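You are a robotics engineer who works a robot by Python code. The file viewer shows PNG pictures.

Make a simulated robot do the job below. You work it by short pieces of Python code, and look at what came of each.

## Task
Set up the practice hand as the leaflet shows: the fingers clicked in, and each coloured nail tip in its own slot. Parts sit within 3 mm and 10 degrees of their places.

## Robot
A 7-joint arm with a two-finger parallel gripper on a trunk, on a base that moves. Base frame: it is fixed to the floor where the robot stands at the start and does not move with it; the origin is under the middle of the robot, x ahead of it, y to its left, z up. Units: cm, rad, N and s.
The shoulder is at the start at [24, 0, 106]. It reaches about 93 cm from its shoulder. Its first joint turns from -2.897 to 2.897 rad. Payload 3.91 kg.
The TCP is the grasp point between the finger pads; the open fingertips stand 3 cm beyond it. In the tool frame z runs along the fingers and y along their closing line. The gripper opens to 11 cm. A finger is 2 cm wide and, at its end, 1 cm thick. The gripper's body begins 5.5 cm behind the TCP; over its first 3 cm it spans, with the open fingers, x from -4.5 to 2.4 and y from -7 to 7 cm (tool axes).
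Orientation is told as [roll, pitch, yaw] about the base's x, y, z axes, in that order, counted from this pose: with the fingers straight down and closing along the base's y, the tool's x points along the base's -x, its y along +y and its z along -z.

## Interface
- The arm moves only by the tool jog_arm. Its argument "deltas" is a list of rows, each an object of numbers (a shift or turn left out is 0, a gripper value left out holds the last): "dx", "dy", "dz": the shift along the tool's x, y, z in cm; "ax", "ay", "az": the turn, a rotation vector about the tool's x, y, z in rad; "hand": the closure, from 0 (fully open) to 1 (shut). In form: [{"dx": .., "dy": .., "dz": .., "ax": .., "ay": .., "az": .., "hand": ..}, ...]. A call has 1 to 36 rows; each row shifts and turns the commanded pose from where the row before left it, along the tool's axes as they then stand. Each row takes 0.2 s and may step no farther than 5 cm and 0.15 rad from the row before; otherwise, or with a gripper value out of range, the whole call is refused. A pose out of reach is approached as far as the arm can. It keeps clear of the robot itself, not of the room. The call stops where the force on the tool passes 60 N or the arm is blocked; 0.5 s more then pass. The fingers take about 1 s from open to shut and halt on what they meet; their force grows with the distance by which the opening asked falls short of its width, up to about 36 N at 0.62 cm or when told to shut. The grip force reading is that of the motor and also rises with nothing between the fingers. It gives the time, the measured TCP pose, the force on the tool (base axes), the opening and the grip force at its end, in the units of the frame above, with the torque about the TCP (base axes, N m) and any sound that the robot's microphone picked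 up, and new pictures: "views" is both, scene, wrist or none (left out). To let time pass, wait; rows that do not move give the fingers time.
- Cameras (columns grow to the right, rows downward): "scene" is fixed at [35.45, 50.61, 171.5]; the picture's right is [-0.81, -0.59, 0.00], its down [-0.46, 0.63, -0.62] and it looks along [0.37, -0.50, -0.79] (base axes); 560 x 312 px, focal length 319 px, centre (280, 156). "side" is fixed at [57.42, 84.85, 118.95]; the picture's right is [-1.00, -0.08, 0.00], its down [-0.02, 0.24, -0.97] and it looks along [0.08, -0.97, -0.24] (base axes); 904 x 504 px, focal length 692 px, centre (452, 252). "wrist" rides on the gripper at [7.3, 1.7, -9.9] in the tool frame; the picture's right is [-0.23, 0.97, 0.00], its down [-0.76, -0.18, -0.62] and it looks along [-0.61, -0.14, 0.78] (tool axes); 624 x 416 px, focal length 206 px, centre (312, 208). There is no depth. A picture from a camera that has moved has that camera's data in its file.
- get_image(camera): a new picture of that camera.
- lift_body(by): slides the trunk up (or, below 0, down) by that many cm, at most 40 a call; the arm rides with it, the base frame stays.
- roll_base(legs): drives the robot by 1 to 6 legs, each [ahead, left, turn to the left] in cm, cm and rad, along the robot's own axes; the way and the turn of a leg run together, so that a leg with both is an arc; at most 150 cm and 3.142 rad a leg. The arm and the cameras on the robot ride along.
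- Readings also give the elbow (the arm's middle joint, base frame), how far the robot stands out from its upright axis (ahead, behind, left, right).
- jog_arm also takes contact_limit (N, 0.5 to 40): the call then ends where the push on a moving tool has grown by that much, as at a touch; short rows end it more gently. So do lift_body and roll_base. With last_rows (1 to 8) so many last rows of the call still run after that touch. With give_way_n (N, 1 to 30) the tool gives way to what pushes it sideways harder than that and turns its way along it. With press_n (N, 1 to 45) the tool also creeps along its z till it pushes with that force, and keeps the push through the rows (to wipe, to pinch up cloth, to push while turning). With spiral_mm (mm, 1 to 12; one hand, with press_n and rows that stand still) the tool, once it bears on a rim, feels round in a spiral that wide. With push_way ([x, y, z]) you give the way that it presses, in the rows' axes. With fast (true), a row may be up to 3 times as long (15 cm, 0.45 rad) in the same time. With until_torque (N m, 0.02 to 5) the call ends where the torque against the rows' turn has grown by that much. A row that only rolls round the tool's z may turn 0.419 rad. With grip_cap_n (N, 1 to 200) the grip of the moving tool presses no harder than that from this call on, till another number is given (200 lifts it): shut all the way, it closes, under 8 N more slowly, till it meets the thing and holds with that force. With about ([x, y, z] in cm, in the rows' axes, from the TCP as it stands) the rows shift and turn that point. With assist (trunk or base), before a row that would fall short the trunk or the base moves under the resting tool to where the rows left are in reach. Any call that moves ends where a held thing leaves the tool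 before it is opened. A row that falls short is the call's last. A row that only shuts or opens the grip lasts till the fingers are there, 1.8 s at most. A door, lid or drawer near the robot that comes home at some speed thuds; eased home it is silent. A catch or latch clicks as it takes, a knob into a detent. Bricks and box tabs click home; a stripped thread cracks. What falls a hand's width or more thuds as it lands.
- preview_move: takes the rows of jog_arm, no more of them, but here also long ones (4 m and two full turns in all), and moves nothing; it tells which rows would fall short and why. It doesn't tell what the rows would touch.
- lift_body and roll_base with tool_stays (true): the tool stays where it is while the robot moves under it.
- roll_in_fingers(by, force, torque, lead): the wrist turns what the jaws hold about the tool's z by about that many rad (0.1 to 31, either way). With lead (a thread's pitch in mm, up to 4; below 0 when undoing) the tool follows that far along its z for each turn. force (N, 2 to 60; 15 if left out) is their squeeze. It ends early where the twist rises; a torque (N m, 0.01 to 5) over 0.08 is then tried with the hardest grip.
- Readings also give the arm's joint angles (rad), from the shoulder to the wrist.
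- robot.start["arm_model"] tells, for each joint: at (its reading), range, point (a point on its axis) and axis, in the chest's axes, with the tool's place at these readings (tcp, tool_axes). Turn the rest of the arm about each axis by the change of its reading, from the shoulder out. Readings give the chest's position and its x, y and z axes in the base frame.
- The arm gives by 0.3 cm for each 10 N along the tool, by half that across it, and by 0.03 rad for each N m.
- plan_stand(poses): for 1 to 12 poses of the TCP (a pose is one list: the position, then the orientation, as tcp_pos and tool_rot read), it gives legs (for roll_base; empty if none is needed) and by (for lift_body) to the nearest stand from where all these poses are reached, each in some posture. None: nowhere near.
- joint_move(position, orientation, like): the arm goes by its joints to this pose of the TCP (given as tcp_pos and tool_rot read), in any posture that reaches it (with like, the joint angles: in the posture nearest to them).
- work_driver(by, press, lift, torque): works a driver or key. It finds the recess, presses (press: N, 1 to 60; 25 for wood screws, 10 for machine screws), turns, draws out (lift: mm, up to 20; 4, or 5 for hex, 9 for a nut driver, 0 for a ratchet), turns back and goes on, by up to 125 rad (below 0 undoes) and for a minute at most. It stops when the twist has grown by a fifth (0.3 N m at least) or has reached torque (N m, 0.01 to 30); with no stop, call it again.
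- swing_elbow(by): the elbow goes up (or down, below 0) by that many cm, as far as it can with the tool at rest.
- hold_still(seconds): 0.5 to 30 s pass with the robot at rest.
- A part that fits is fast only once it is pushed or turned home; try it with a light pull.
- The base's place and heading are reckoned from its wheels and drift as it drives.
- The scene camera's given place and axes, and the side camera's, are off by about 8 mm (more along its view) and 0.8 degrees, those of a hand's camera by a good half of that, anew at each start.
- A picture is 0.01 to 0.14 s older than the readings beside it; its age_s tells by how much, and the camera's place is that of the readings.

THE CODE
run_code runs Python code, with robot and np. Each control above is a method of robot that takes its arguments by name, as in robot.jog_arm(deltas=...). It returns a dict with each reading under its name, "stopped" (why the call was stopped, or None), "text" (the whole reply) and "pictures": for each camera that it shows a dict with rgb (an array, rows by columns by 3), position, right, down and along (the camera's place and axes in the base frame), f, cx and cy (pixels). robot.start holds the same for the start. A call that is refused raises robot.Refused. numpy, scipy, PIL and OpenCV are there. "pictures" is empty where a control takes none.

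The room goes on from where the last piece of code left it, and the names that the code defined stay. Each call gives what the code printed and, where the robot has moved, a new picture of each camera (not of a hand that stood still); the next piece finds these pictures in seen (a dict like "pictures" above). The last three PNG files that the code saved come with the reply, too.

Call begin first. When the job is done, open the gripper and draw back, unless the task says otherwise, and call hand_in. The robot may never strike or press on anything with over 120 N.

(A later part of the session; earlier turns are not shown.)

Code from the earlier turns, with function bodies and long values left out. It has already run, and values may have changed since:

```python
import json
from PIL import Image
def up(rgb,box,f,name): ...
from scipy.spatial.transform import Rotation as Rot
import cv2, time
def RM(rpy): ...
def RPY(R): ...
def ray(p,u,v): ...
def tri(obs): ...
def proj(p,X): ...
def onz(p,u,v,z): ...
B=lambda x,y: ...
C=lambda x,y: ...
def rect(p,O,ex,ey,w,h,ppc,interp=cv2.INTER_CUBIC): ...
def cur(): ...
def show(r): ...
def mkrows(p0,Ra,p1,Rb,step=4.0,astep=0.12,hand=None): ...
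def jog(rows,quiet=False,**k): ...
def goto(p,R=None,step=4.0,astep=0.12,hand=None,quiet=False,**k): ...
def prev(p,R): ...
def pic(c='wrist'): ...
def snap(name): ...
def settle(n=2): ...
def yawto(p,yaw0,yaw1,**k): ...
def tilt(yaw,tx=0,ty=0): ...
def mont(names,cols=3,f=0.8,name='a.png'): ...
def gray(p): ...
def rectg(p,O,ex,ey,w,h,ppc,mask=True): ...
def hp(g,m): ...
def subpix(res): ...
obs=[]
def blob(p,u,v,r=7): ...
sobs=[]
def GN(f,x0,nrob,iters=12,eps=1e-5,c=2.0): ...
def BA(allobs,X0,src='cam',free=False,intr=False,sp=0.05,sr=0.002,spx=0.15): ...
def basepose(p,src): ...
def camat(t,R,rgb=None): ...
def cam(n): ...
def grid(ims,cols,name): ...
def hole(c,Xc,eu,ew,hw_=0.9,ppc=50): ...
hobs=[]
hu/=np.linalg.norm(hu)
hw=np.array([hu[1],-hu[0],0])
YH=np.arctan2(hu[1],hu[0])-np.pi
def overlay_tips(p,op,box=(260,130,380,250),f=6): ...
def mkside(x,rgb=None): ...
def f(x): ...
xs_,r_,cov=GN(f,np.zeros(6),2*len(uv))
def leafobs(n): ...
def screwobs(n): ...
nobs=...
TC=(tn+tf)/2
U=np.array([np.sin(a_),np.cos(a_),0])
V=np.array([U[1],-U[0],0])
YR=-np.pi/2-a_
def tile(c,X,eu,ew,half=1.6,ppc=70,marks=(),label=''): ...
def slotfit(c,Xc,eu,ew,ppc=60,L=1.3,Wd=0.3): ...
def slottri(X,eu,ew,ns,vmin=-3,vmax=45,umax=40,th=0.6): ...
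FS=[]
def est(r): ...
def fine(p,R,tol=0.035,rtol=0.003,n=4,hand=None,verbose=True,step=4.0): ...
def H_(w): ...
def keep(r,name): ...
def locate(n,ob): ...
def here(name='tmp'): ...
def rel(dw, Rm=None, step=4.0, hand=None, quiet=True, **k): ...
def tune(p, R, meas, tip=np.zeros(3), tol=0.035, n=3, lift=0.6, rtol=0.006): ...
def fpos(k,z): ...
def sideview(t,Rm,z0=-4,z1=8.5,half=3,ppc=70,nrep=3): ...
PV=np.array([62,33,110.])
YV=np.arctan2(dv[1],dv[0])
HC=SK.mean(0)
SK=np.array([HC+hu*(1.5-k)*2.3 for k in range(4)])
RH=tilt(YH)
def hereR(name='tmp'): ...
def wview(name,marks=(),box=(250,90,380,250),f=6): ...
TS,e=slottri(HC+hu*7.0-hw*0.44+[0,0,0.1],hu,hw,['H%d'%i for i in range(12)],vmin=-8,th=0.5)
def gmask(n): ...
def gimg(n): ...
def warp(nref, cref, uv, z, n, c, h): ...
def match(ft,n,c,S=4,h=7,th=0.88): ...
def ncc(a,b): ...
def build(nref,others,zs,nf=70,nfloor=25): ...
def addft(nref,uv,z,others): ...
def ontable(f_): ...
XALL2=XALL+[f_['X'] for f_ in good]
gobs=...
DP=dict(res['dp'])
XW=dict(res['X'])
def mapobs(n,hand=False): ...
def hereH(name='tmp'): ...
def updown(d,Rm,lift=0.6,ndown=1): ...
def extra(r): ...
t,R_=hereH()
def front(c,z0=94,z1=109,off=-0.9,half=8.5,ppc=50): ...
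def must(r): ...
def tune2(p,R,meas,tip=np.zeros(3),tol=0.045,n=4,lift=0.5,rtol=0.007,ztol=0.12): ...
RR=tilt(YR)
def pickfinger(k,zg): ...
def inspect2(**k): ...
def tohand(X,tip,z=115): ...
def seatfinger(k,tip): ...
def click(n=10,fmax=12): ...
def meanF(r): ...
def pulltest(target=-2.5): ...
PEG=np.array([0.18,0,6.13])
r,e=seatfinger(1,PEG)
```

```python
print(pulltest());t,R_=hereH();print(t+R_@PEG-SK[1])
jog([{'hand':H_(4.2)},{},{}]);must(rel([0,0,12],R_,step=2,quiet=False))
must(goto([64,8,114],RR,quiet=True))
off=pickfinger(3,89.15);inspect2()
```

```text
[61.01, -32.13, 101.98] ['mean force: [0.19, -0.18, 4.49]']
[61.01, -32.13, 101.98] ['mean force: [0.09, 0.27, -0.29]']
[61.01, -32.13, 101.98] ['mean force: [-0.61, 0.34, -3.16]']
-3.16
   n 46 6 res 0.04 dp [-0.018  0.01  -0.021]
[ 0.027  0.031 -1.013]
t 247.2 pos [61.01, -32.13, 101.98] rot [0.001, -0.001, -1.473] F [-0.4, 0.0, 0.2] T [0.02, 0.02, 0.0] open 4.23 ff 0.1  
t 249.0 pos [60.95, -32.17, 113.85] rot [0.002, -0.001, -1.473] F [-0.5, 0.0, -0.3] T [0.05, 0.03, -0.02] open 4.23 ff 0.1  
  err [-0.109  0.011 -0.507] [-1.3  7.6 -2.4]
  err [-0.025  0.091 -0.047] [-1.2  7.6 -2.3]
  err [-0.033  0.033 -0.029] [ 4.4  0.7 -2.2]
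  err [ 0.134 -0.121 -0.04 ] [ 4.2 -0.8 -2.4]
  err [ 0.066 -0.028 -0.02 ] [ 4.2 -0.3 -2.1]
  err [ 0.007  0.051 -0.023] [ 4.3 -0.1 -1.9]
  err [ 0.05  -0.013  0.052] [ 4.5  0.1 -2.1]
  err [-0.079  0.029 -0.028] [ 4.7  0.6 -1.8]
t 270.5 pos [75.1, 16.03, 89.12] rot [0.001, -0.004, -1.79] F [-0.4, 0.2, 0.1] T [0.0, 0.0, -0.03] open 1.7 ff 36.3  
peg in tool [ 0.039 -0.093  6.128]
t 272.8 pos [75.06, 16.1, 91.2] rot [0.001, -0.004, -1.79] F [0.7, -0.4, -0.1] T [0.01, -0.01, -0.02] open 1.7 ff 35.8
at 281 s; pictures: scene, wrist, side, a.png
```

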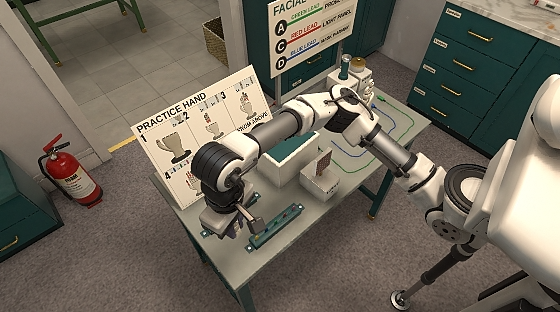

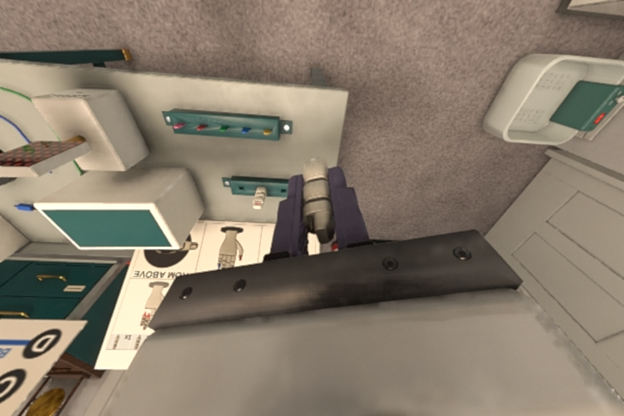

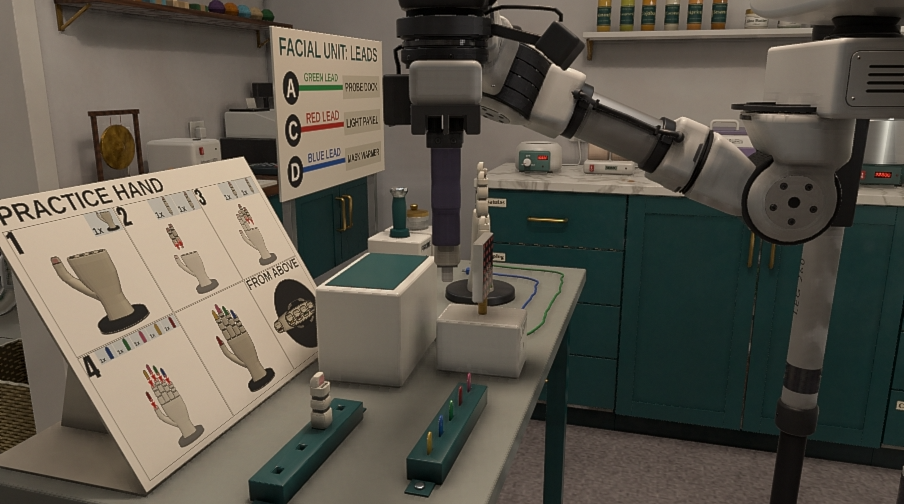

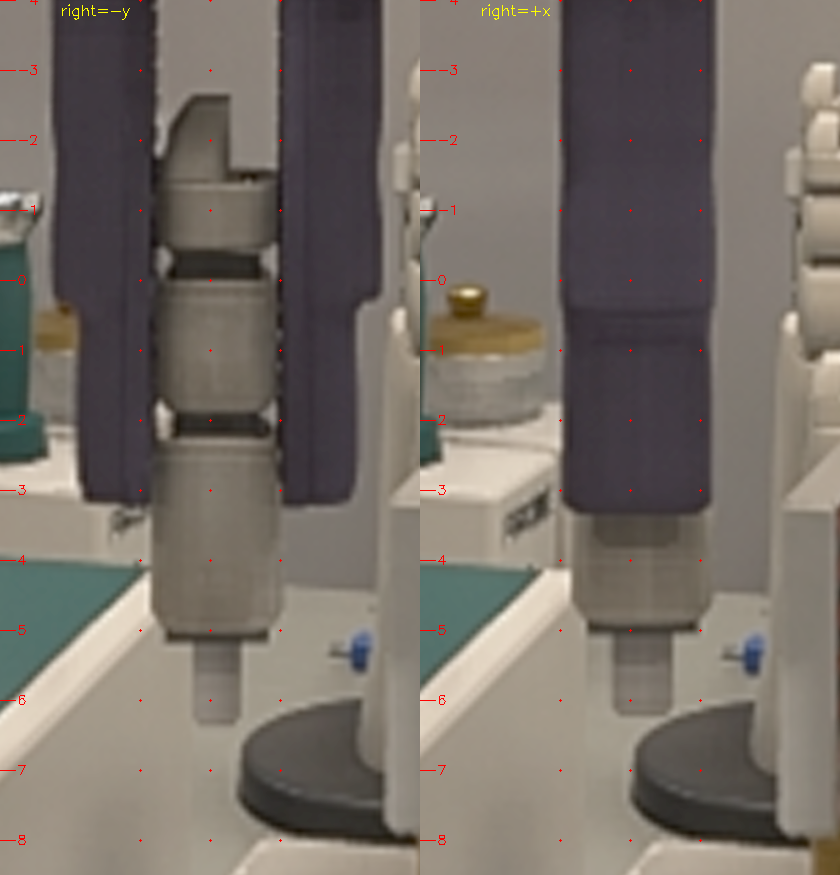

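```python
PEG=np.array([0.05,0,6.15])
r,e=seatfinger(2,PEG)
if not r['stopped'] and e[2]>0.45: print(click())
```

```text
n 47 7 res 0.05 dp [ 0.036 -0.005  0.085]
  err [ 0.004  0.053 -1.511] [ 3.5 -1.6 -2. ]
   n 46 5 res 0.05 dp [ 0.07   0.081 -0.04 ]
  err [ 0.079 -0.226 -0.155] [ 3.6 -0.5 -2. ]
   n 46 5 res 0.03 dp [ 0.014 -0.041  0.035]
  err [ 0.086  0.012 -0.073] [ 3.1 -0.4 -1.8]
   n 46 5 res 0.04 dp [ 0.008 -0.037  0.023]
  err [-0.006  0.091  0.018] [ 2.8 -0.6 -1.8]
   n 46 5 res 0.04 dp [0.023 0.026 0.049]
  err [-0.033 -0.035  0.022] [ 3.  -0.6 -2.1]
t 299.2 pos [61.14, -34.35, 102.34] rot [0.0, -0.007, -1.477] F [0.5, -2.2, 0.5] T [-0.06, -0.01, -0.02] open 1.7 ff 35.1  
   n 44 5 res 0.05 dp [-0.01   0.04  -0.004]
depth [-0.003 -0.009  0.625]
[61.16, -34.31, 102.28] ['mean force: [0.27, -1.03, -0.12]']
[61.2, -34.31, 102.02] ['mean force: [-0.27, -0.69, -0.25]']
[61.18, -34.34, 101.97] ['mean force: [0.03, -0.35, -0.38]']
[61.18, -34.36, 101.97] ['mean force: [0.21, -0.61, 2.51]', 'heard: snap']
[61.18, -34.36, 101.97] ['mean force: [0.23, -0.23, 5.96]']
[61.18, -34.36, 101.97] ['mean force: [0.73, -0.8, 8.92]']
[61.17, -34.36, 101.97] ['mean force: [0.93, -1.05, 13.07]']
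True
at 304 s; pictures: scene, wrist, side
```

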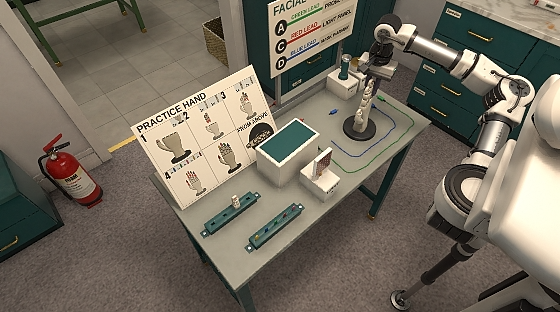

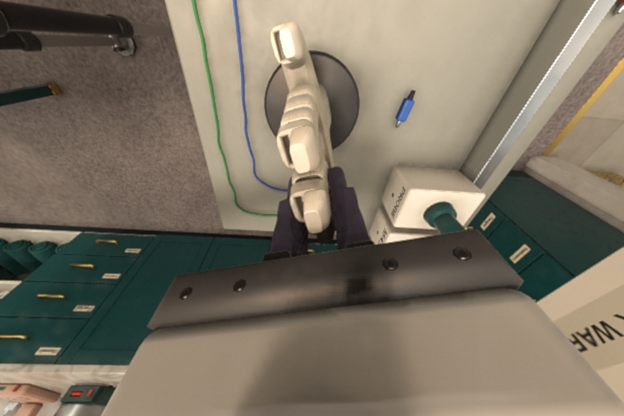

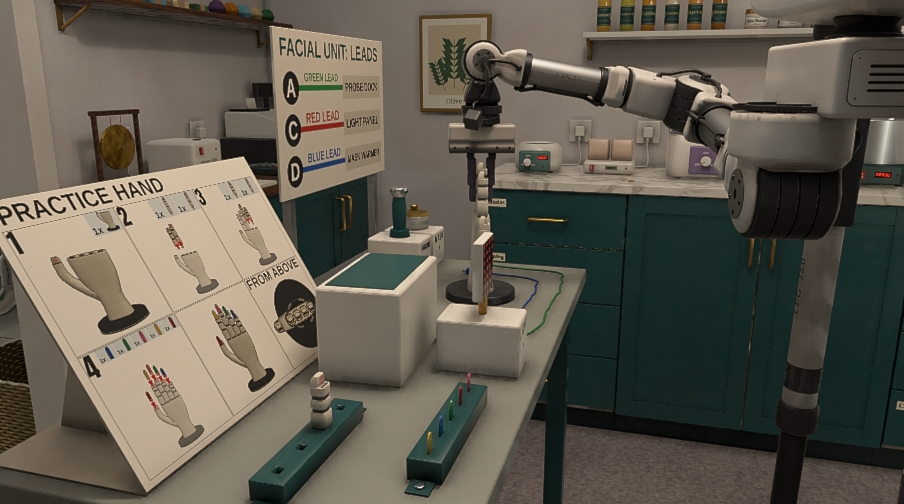

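```python
print(pulltest());t,R_=hereH();print(t+R_@PEG-SK[2])
jog([{'hand':H_(4.2)},{},{}]);must(rel([0,0,12],R_,step=2,quiet=False))
must(goto([64,8,114],RR,quiet=True))
off=pickfinger(2,88.7);inspect2()
```

```text
[61.19, -34.36, 101.97] ['mean force: [-1.47, -1.27, 5.97]']
[61.19, -34.36, 101.97] ['mean force: [-2.29, -1.18, -0.33]']
[61.19, -34.36, 101.97] ['mean force: [-2.02, -1.22, -2.45]']
-2.45
   n 44 5 res 0.04 dp [ 0.005 -0.023  0.021]
[-0.003 -0.031 -1.025]
t 310.0 pos [61.22, -34.35, 101.86] rot [-0.001, -0.004, -1.477] F [0.3, -0.1, -0.1] T [-0.03, -0.03, 0.0] open 4.18 ff 0.1  
t 311.7 pos [61.24, -34.28, 113.89] rot [-0.001, -0.002, -1.477] F [-0.1, -0.1, 0.1] T [-0.01, 0.01, -0.03] open 4.18 ff 0.0  
  err [-0.197  0.082 -0.384] [-0.4  1.4 -2. ]
  err [-0.01   0.025  0.002] [-0.4  1.5 -2. ]
  err [-0.072  0.006 -0.005] [-0.5  2.7 -1.6]
  err [-0.052  0.011 -0.029] [-0.5  2.7 -1.6]
  err [-0.017  0.006  0.026] [-0.5  2.7 -1.5]
t 329.2 pos [75.89, 20.31, 88.66] rot [0.002, 0.0, -1.792] F [-0.3, -0.2, 0.0] T [-0.02, 0.01, 0.0] open 1.7 ff 35.9  
peg in tool [ 0.005 -0.042  5.615]
t 331.6 pos [75.93, 20.41, 90.58] rot [0.002, 0.0, -1.792] F [0.2, -0.2, -0.7] T [0.01, 0.0, 0.02] open 1.7 ff 35.9
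at 340 s; pictures: scene, wrist, side, a.png
```

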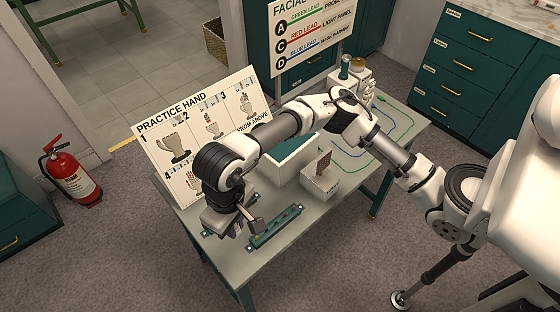

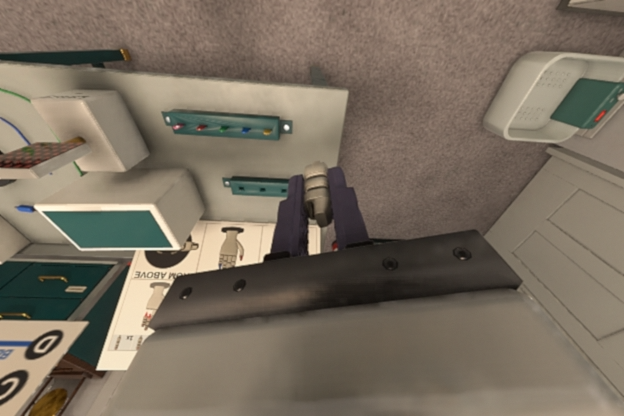

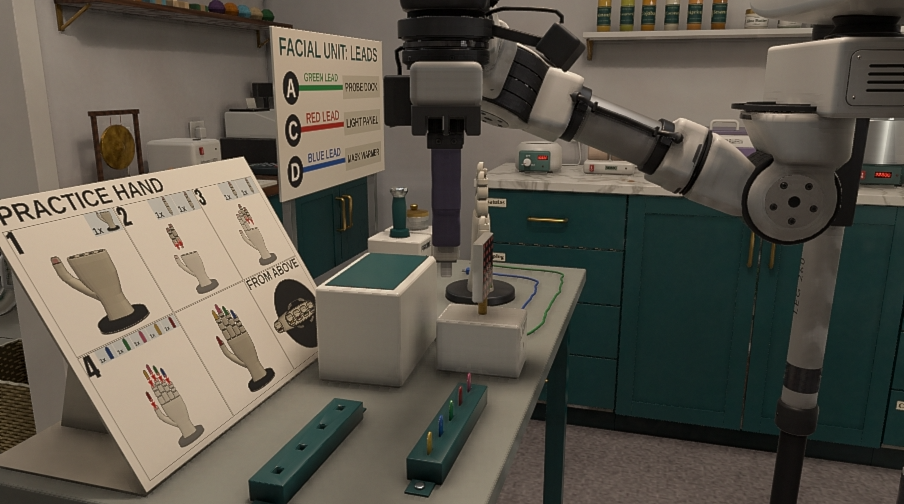

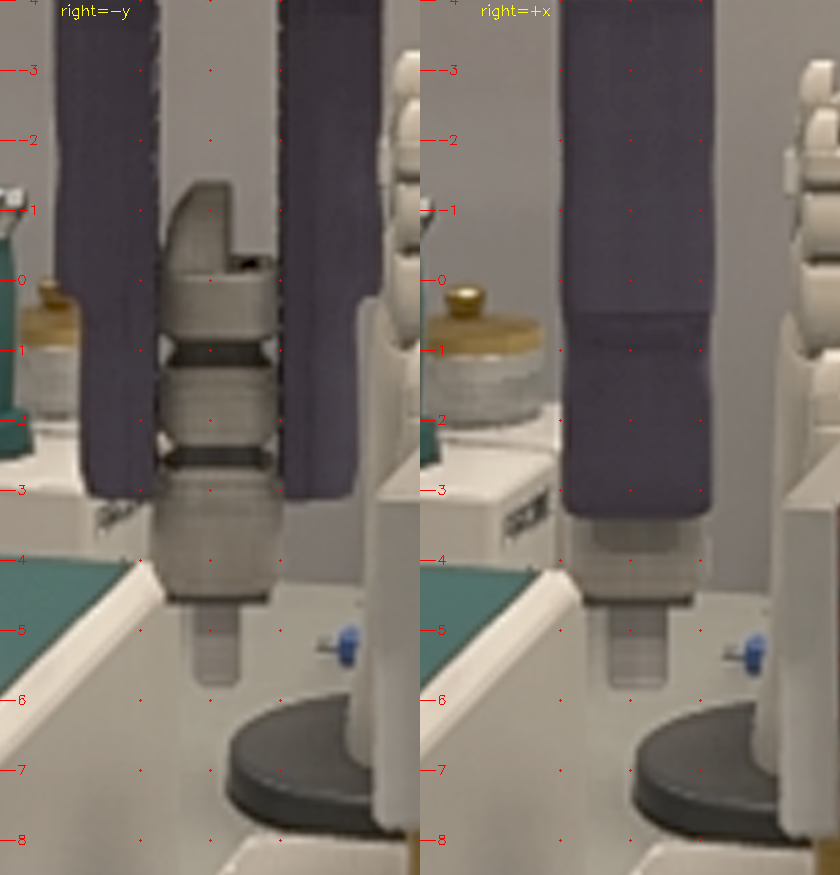

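```python
PEG=np.array([0.01,0.01,5.65])
r,e=seatfinger(3,PEG)
if not r['stopped'] and e[2]>0.45: print(click())
```

```text
n 44 5 res 0.05 dp [0.078 0.021 0.041]
  err [-0.155 -0.053 -1.699] [ 2.6 -4.8  1.4]
   n 45 5 res 0.04 dp [ 0.021 -0.004  0.017]
  err [ 0.036  0.046 -0.13 ] [ 1.8 -4.6  1.5]
   n 45 5 res 0.05 dp [ 0.074 -0.01  -0.033]
  err [-0.106 -0.012 -0.087] [ 1.7 -3.7  1.3]
   n 45 5 res 0.09 dp [ 0.077 -0.026  0.   ]
  err [-0.024  0.071 -0.05 ] [ 1.6 -3.9  1.1]
   n 45 5 res 0.08 dp [ 0.071 -0.044 -0.021]
  err [ 0.027 -0.017 -0.004] [ 1.5 -4.   1.1]
t 357.8 pos [61.41, -36.63, 101.78] rot [-0.005, -0.001, -1.48] F [0.5, -0.4, -0.7] T [0.0, -0.03, -0.02] open 1.7 ff 35.8  
   n 42 5 res 0.04 dp [-0.038 -0.014  0.015]
depth [-0.036  0.029  0.671]
[61.37, -36.63, 101.72] ['mean force: [0.28, 0.18, -0.09]']
[61.4, -36.54, 101.7] ['mean force: [0.32, 0.43, 0.13]']
[61.33, -36.64, 101.47] ['mean force: [-0.08, 0.2, 0.66]', 'heard: snap']
[61.33, -36.64, 101.46] ['mean force: [0.29, 0.18, 4.45]']
[61.33, -36.64, 101.46] ['mean force: [-0.02, -0.51, 6.74]']
[61.33, -36.64, 101.46] ['mean force: [0.64, -0.22, 10.59]']
[61.32, -36.64, 101.46] ['mean force: [0.77, -1.33, 12.75]']
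True
at 363 s; pictures: scene, wrist, side
```

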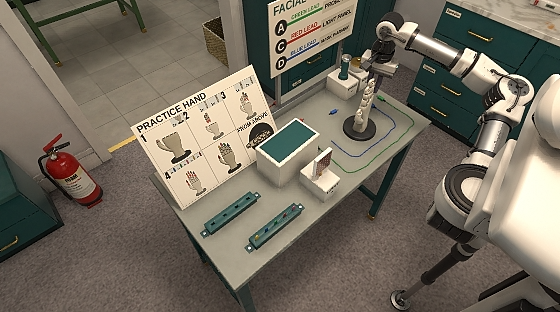

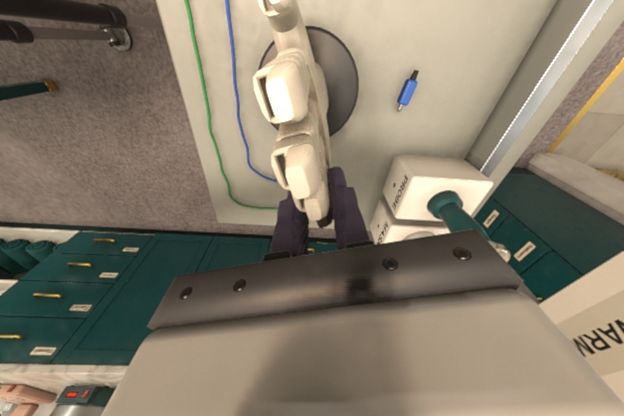

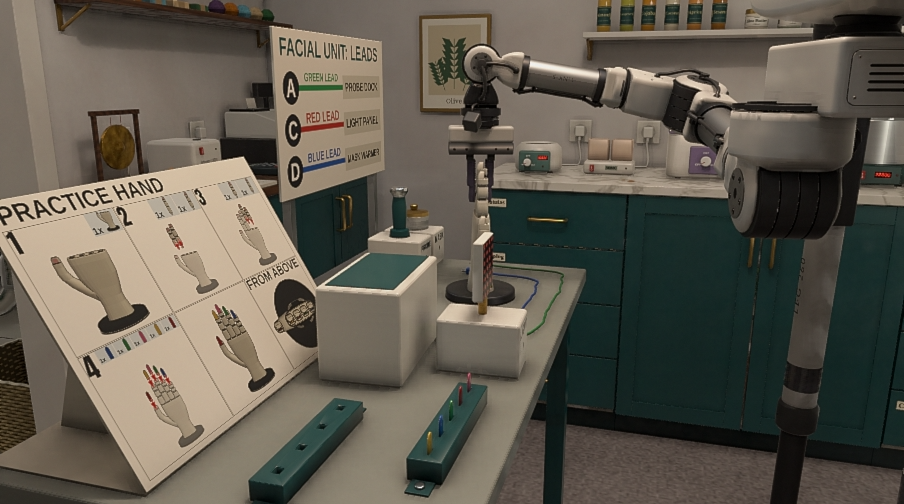

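```python
print(pulltest());t,R_=hereH();print(t+R_@PEG-SK[3])
jog([{'hand':H_(4.2)},{},{}]);must(rel([0,0,10.5],R_,step=2,quiet=False));jog([{'hand':0.0}],quiet=True)
poses=[([58,-42,111.5],RH),([57.5,-37,111.5],RH),([57,-32,111],RH),([54,-36,111],RH),([56,-28,111],RH),([57,-36,111.5],tilt(YH,0,0.3))]
for i,(p_,R_) in enumerate(poses):
    must(goto(p_,R_,quiet=True));settle();hereH('S%d'%i)
mont(['S%d'%i for i in range(len(poses))],2,1.0)
ns=['S%d'%i for i in range(len(poses))]
dz=96.82+5.17-89.19
SLOT=[]
for nm,X in zip(['thumb','index','middle','ring','little'],[TS]+[SK[k]-hw*0.44+[0,0,FS[j][2]+dz-SK[k][2]] for k,j in enumerate([1,0,3,2])]):
    Y,e=slottri(X,hu,hw,ns,vmin=0,umax=35);SLOT.append(Y);print(nm,Y,'vs model',(Y-X)@hu,(Y-X)@hw,(Y-X)[2],e)
```

```text
[61.33, -36.64, 101.46] ['mean force: [0.54, -0.54, 5.89]']
[61.33, -36.64, 101.46] ['mean force: [-0.07, -0.06, 0.18]']
[61.33, -36.64, 101.46] ['mean force: [-0.55, 0.24, -2.02]']
-2.02
   n 40 5 res 0.05 dp [ 0.075  0.032 -0.009]
[ 0.009  0.035 -1.007]
t 368.6 pos [61.33, -36.64, 101.47] rot [-0.002, 0.0, -1.479] F [-1.0, -0.1, 0.4] T [-0.03, -0.04, -0.02] open 4.16 ff 0.0  
t 370.3 pos [61.43, -36.62, 111.95] rot [-0.002, 0.0, -1.479] F [0.4, 0.8, 0.5] T [0.05, -0.01, 0.03] open 4.16 ff 0.1  
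   n 46 5 res 0.06 dp [ 0.086 -0.007  0.07 ]
   n 49 8 res 0.05 dp [-0.    -0.026  0.035]
   n 55 12 res 0.08 dp [-0.003  0.013 -0.005]
   n 47 8 res 0.07 dp [0.053 0.005 0.094]
   n 58 13 res 0.07 dp [0.003 0.008 0.027]
   n 47 10 res 0.07 dp [-0.034 -0.01   0.008]
thumb [ 60.009 -26.137  96.675] vs model 0.015434408137358753 0.05058562018774931 0.10296424102568835 {'S2': 0.02, 'S4': 0.01, 'S5': 0.01}
index [ 60.283 -29.739 103.554] vs model 0.05227234710180277 -0.026598553772154854 0.09418034186215607 {'S1': 0.02, 'S2': 0.04, 'S3': 0.05, 'S4': 0.03, 'S5': 0.03}
middle [ 60.495 -32.057 104.793] vs model 0.025292415985822048 -0.02890835208206317 0.05029219870613133 {'S1': 0.01, 'S2': 0.02, 'S3': 0.03, 'S5': 0.01}
ring [ 60.725 -34.367 103.405] vs model 0.003857443645601066 -0.011912120840933713 -0.020869682015700164 {'S0': 0.04, 'S1': 0.04, 'S2': 0.03, 'S3': 0.02, 'S5': 0.01}
little [ 60.974 -36.706 101.419] vs model -0.04806238317419144 0.02106353651722167 -0.22346050641661463 {'S0': 0.04, 'S1': 0.0, 'S5': 0.05}
at 382 s; pictures: scene, wrist, side, a.png
```

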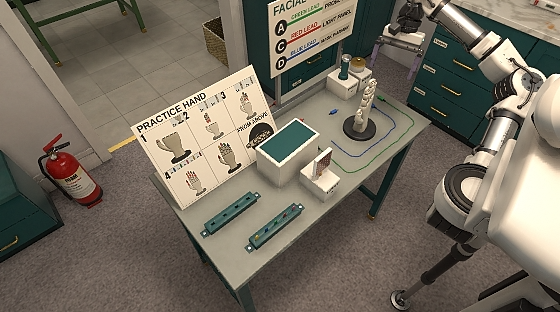

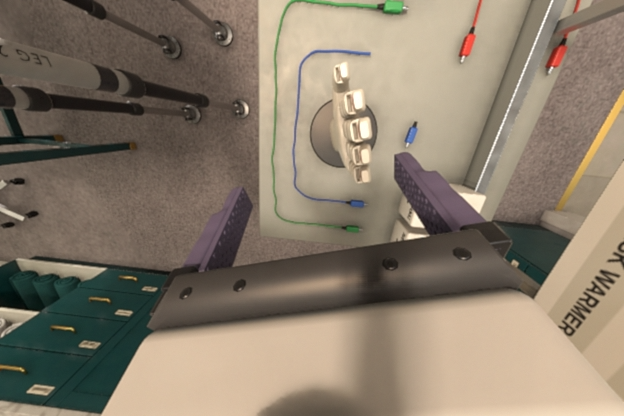

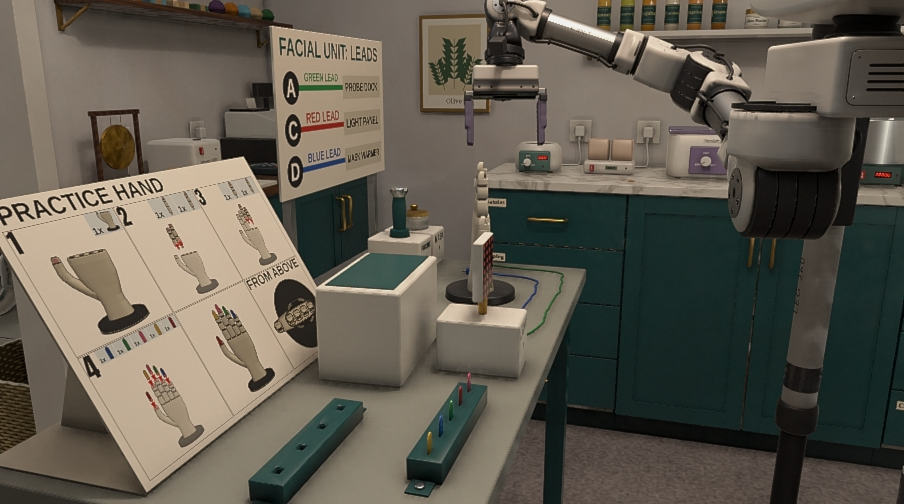

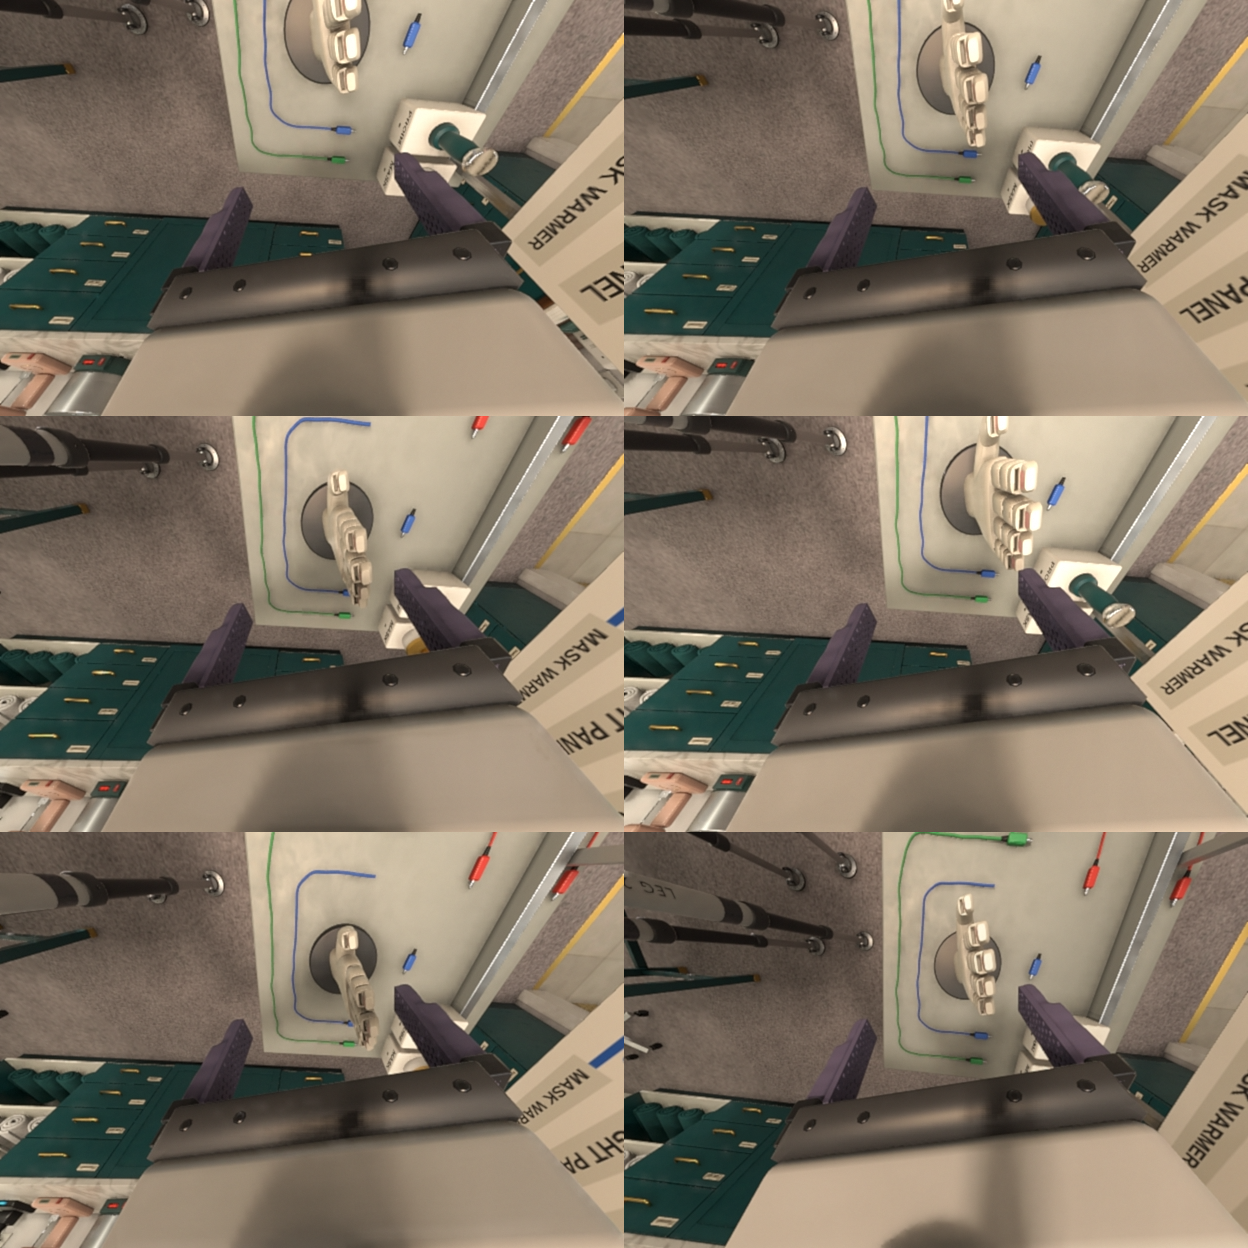

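```python
SLOT=np.array([HC+hu*7.11-hw*0.44]+[SK[k]+hu*0.015-hw*0.45 for k in range(4)]);SLOT[:,2]=[96.65,103.5,104.8,103.5,101.68]
SD=mkside(xs_,np.mean([pic('side')['rgb'].astype(float) for _ in range(4)],0))
ims=[]
for c in(cam('F5'),cam('T0'),SD):
    Oo=TC+U*9;Oo[2]=87.5
    im=rect(c,Oo,-U,np.array([0,0,-1.]),18,4.5,80).copy()
    for z in range(84,88): y=int((87.5-z)*80);cv2.line(im,(0,y),(20,y),(255,0,0));cv2.putText(im,str(z),(22,y+4),0,0.4,(255,0,0))
    for u in range(-8,9): x=int((9-u)*80);cv2.line(im,(x,0),(x,12),(255,0,0));cv2.putText(im,str(u),(x-4,24),0,0.4,(255,0,0))
    ims.append(im)
grid(ims,1,'a.png');up(SD['rgb'],(400,360,500,480),10,'b.png')
```

```text
at 382 s; pictures: a.png, b.png
```

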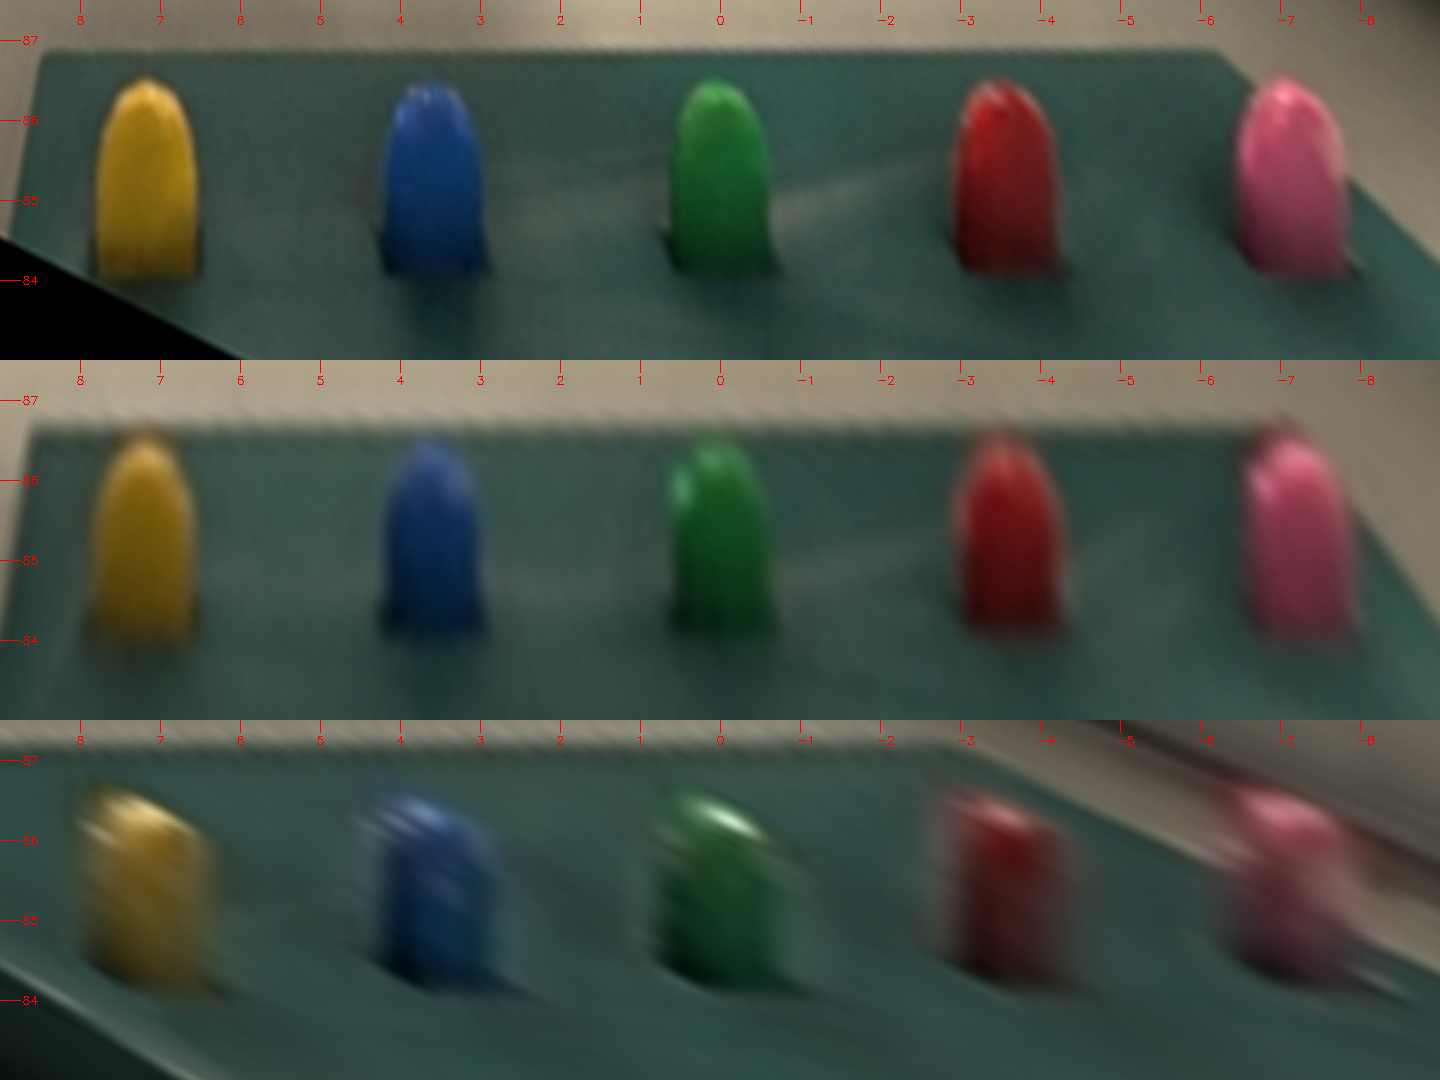

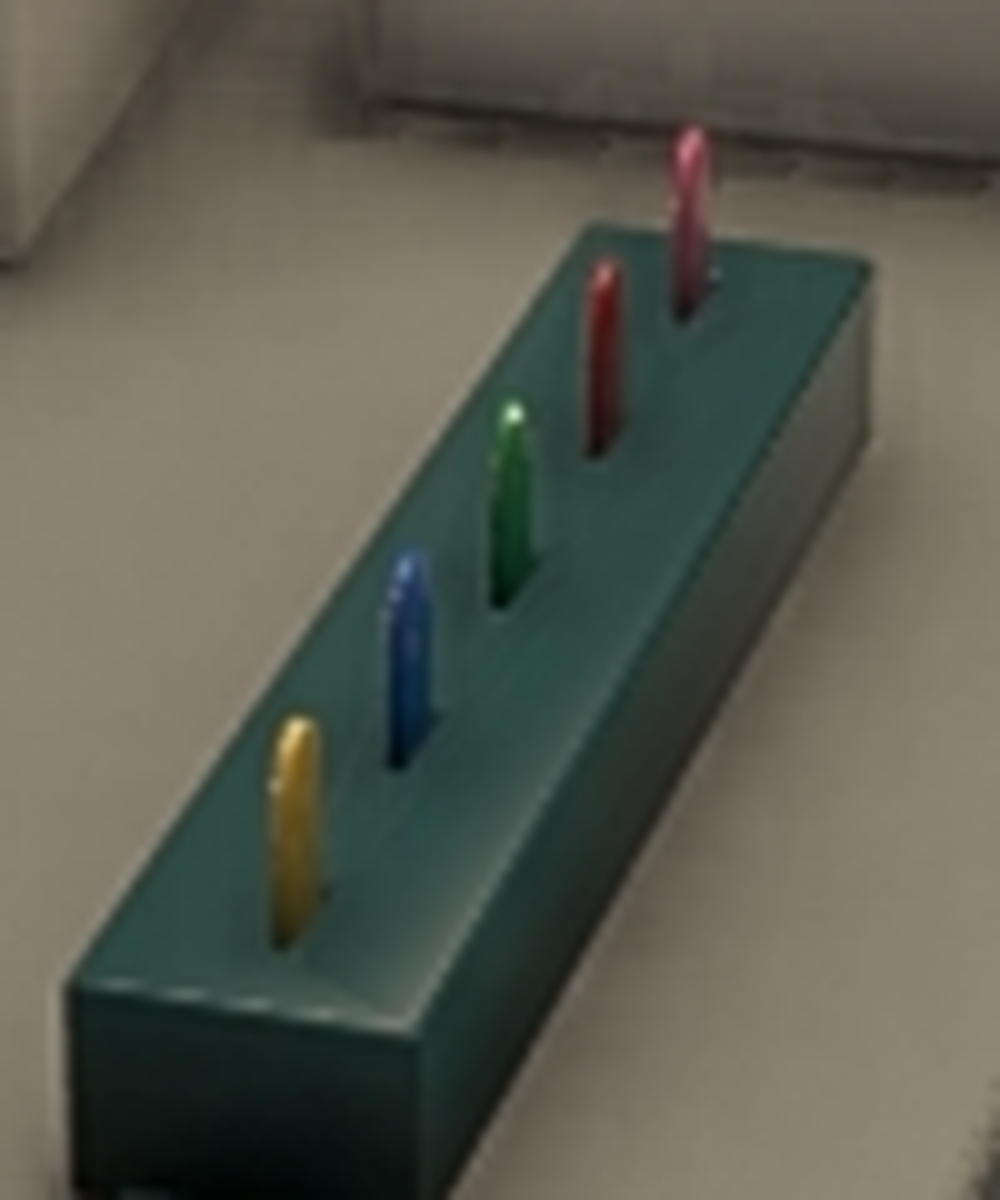

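```python
TU=dict(yellow=7.19,blue=3.6,green=0.0,red=-3.6,pink=-7.19)
def tpos(c,z):
    X=TC+U*TU[c];X[2]=z;return X
must(goto([60,-25,114],RH,quiet=True));must(goto([63,10,112],RR,quiet=True));must(goto(tpos('red',105),RR,quiet=True,hand=H_(1.8)));must(goto(tpos('red',93),RR,quiet=True))
t,R_=tune2(tpos('red',91),RR,here,tol=0.08,ztol=0.6,n=2);print(len(leafobs('tmp')),len(screwobs('tmp')))
ims=[]
for n in('T1','T3','T4','tmp'):
    for c in TU: ims.append(tile(cam(n),tpos(c,85.6),U,V,label=n+c))
grid(ims,5,'a.png')
```

```text
err [ 0.003 -0.005 -1.864] [-2.   0.6 -0.7]
  err [ 0.002 -0.067 -0.264] [-1.5  1.5 -1.6]
0 1
at 389 s; pictures: scene, wrist, side, a.png
```

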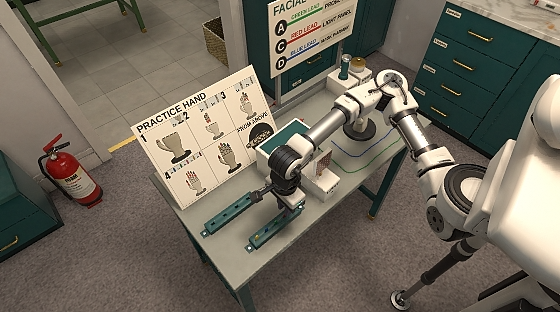

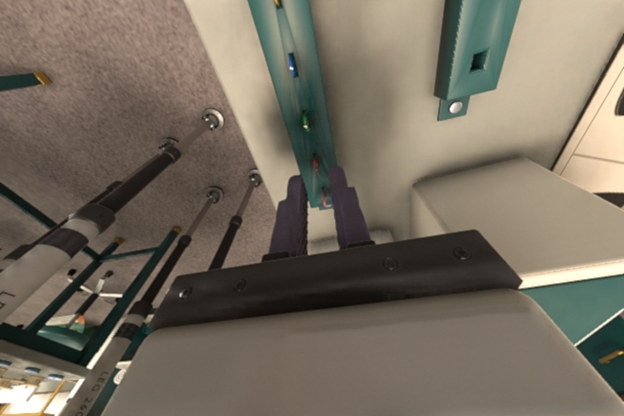

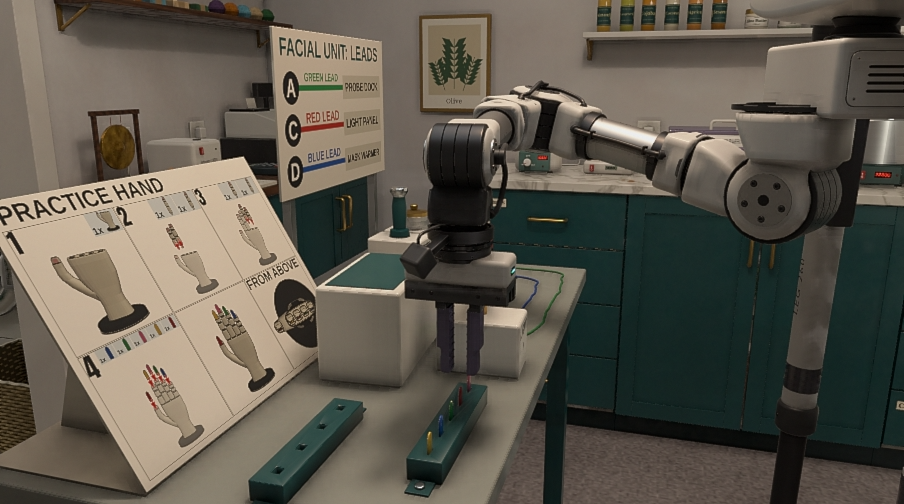

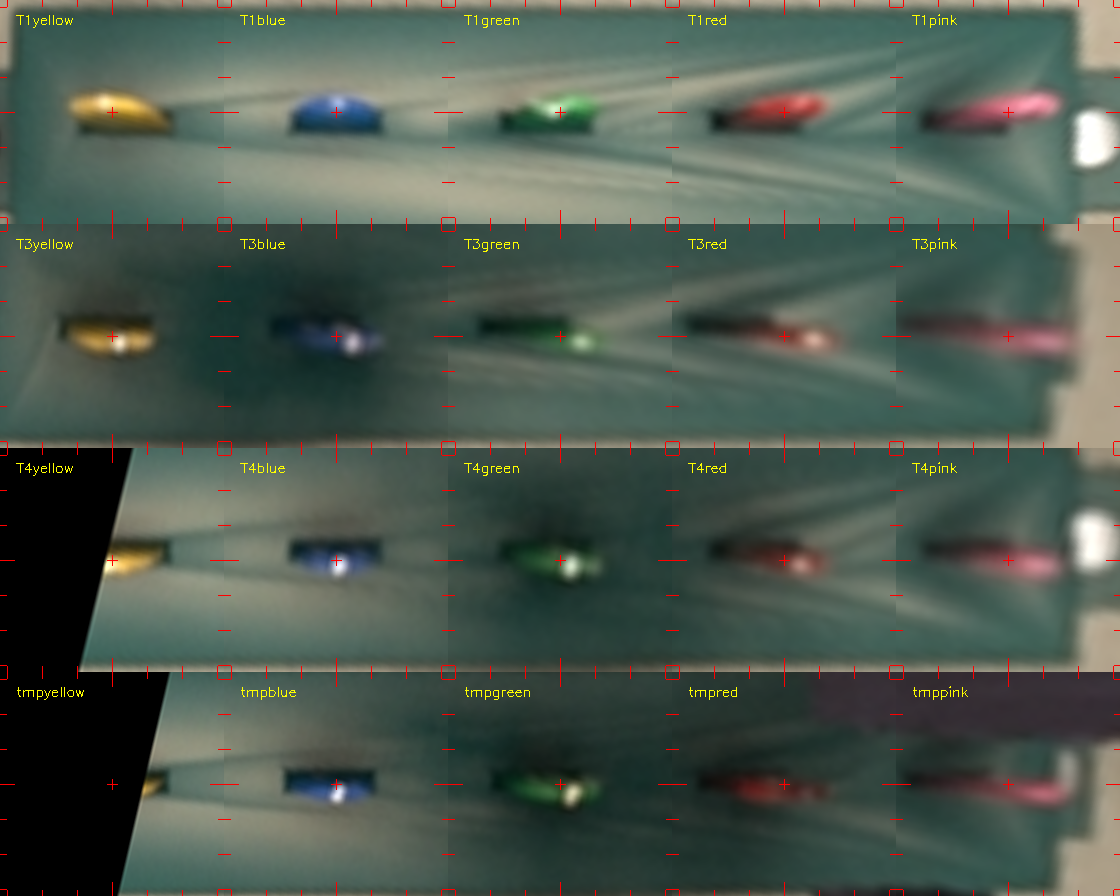

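```python
names=[]
for i,(c,z,dv) in enumerate([('red',91,0),('green',91.5,1.5),('yellow',91,0),('blue',92,-2),('pink',92,0),('green',96,0)]):
    must(goto(tpos(c,z)+V*dv,RR,quiet=True));settle();here('K%d'%i);names.append('K%d'%i)
zs=[0.0]+list(np.arange(81.8,85,0.2))
FT2=[]
for ref in('K0','K2','K1'): FT2+=build(ref,[n for n in names if n!=ref],zs,nf=50)
g2=[]
for f_ in FT2:
    X=f_['X']
    if f_['z']==0:
        Y=onz(cam(f_['ref']),*f_['uv'],82.2)
        if (Y-TC)@V>-9 and (Y-TC)@U<20: continue
    elif abs((X-TC)@V)<1.0 and abs((X-TC)@U)<8.6: continue
    g2.append(f_)
g2=[f_ for f_ in g2 if f_['z']>0]+[f_ for f_ in g2 if f_['z']==0][::3]
j0=len(XALL2);XALL3=XALL2+[f_['X'] for f_ in g2];kobs=[]
for i,f_ in enumerate(g2): f_['j']=j0+i;kobs+=[(o[0],j0+i,o[1],o[2]) for o in f_['ob']]
for n in names: kobs+=leafobs(n)+screwobs(n)
DPold=dict(DP)
res=BA(obs+sobs+hobs+nobs+gobs+kobs,XALL3,'avg',True,False,sp=0.04,sr=0.001)
er={}
for o,e in zip(res['ob'],res['e']): er.setdefault(o[1],[]).append(np.linalg.norm(e))
MAP2=[f_ for f_ in g2 if np.mean(er[f_['j']])<0.2]
for f_ in g2: XW[f_['j']]=res['X'][f_['j']]
for n in names: DP[n]=res['dp'][n];print(n,DP[n][:3])
print([(f_['ref'],XW[f_['j']].round(1).tolist()) for f_ in MAP2 if f_['z']>0],len(MAP2))
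def hereT(name='tmp'):
    r=jog([{}],quiet=True,views='wrist');keep(r,name);c=cam(name);ob=leafobs(name)+screwobs(name)
    for f_ in MAP2:
        q=match(f_,name,c,S=3,th=0.88 if f_['z']>0 else 0.7)
        if q: ob.append((name,f_['j'],*q[0]))
    t,R=locate(name,ob);c=cam(name);e=np.array([proj(c,XW[o[1]])-o[2:] for o in ob]);print('   n',len(ob),sum(XW[o[1]][2]>50 for o in ob),'res',np.median(np.abs(e)).round(2),'dp',DP[name][:3]);return t,R
must(goto(tpos('red',91),RR,quiet=True));t,R_=tune2(tpos('red',91),RR,hereT,tol=0.08,ztol=0.6,n=2)
```

```text
avg True False med 0.082 rms 0.284 dc [ 0.779 -0.357 -0.421] [0.013 0.012 0.034] dr [-3.034  6.151  6.595] [0.399 0.564 0.598] k [ 0. -0.  0. -0.] dp rms [0.039 0.032 0.032] [0.427 0.504 0.523]
K0 [ 0.036 -0.009 -0.04 ]
K1 [-0.069  0.013 -0.04 ]
K2 [ 0.004 -0.031  0.049]
K3 [0.023 0.011 0.025]
K4 [ 0.08  -0.038 -0.023]
K5 [-0.054  0.018  0.   ]
[('K0', [74.8, 15.7, 83.9]), ('K0', [74.1, 12.5, 82.4]), ('K0', [73.1, 12.1, 82.1]), ('K0', [75.1, 11.7, 82.1]), ('K0', [76.2, 13.6, 84.0]), ('K2', [74.9, 15.9, 83.9]), ('K2', [85.9, 8.2, 84.9]), ('K1', [74.8, 15.6, 83.8]), ('K1', [73.2, 12.2, 82.1]), ('K1', [64.9, 27.5, 82.4]), ('K1', [76.1, 13.8, 84.0]), ('K1', [75.0, 11.8, 82.3])] 53
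   n 45 10 res 0.06 dp [ 0.014 -0.065  0.02 ]
  err [-0.063 -0.044  0.   ] [ 1.1 -2.9 -6.5]
at 400 s; pictures: scene, wrist, side
```

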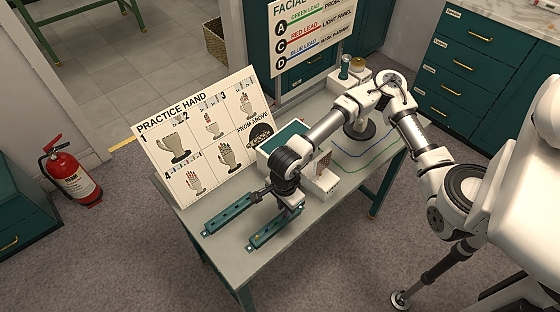

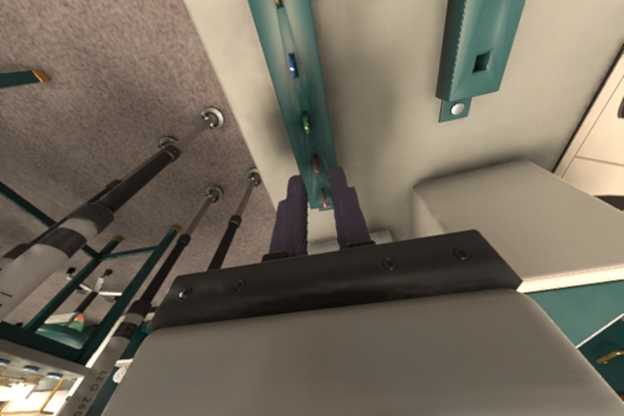

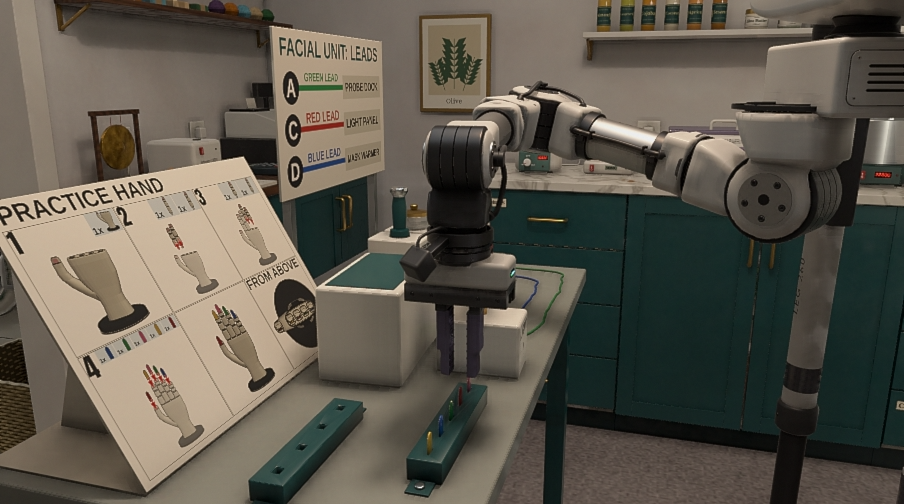

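```python
def picktip(c,zg=88.25,approach=True):
    if approach:
        must(goto(tpos(c,108),RR,quiet=True,hand=H_(1.8)));must(goto(tpos(c,92),RR,quiet=True))
    t,Rm=tune2(tpos(c,91),RR,hereT,tol=0.08,ztol=1.2,n=2)
    must(rel(tpos(c,zg)-t,Rm,step=0.5,contact_limit=3))
    t,Rm=tune2(tpos(c,zg),RR,hereT,tol=0.04,ztol=0.08)
    jog([{'hand':H_(0.8)}],quiet=True);jog([{'hand':1.0},{},{}],grip_cap_n=10);r=jog([{'hand':1.0}]+[{}]*3,grip_cap_n=200)
    tg,Rg=hereT('grip');off=Rg.T@(tpos(c,86.45)-tg);print('tip top in tool',off)
    must(rel([0,0,2.0],Rg,step=0.2,contact_limit=10,quiet=False));must(rel([0,0,3],Rg,step=1,contact_limit=8));must(rel([0,0,10],Rg))
    return off
off=picktip('red',approach=False)
inspect2(z0=0.5,z1=6.5,half=2.2,ppc=150)
```

```text
n 45 10 res 0.07 dp [ 0.006 -0.024  0.062]
  err [-0.115 -0.019  0.043] [ 1.2 -3.4 -6.6]
   n 46 11 res 0.08 dp [ 0.052 -0.07   0.006]
  err [-0.008  0.003 -0.002] [ 1.1 -3.2 -6.4]
   n 43 10 res 0.05 dp [ 0.03   0.017 -0.042]
  err [0.031 0.041 0.046] [ 1.3 -3.2 -6.5]
   n 44 10 res 0.07 dp [ 0.019 -0.06  -0.047]
  err [ 0.093 -0.062 -0.028] [ 1.2 -3.  -6.5]
   n 44 10 res 0.12 dp [ 0.033 -0.036 -0.067]
  err [-0.001  0.028  0.001] [ 1.  -3.2 -6.3]
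t 408.6 pos [61.72, 14.43, 88.3] rot [0.003, 0.0, -1.787] F [0.7, 0.0, -0.1] T [0.0, -0.01, 0.0] open 0.02 ff 36.2  
t 409.5 pos [61.72, 14.43, 88.3] rot [0.003, 0.0, -1.787] F [0.8, -0.3, 0.5] T [-0.01, -0.03, 0.02] open 0.02 ff 35.8  
   n 44 10 res 0.15 dp [-0.027 -0.052 -0.053]
tip top in tool [0.02  0.005 1.779]
t 412.2 pos [61.83, 14.36, 90.36] rot [0.003, 0.002, -1.787] F [-0.2, 0.2, 0.5] T [0.01, 0.02, -0.01] open 0.02 ff 35.5
at 420 s; pictures: scene, wrist, side, a.png
```

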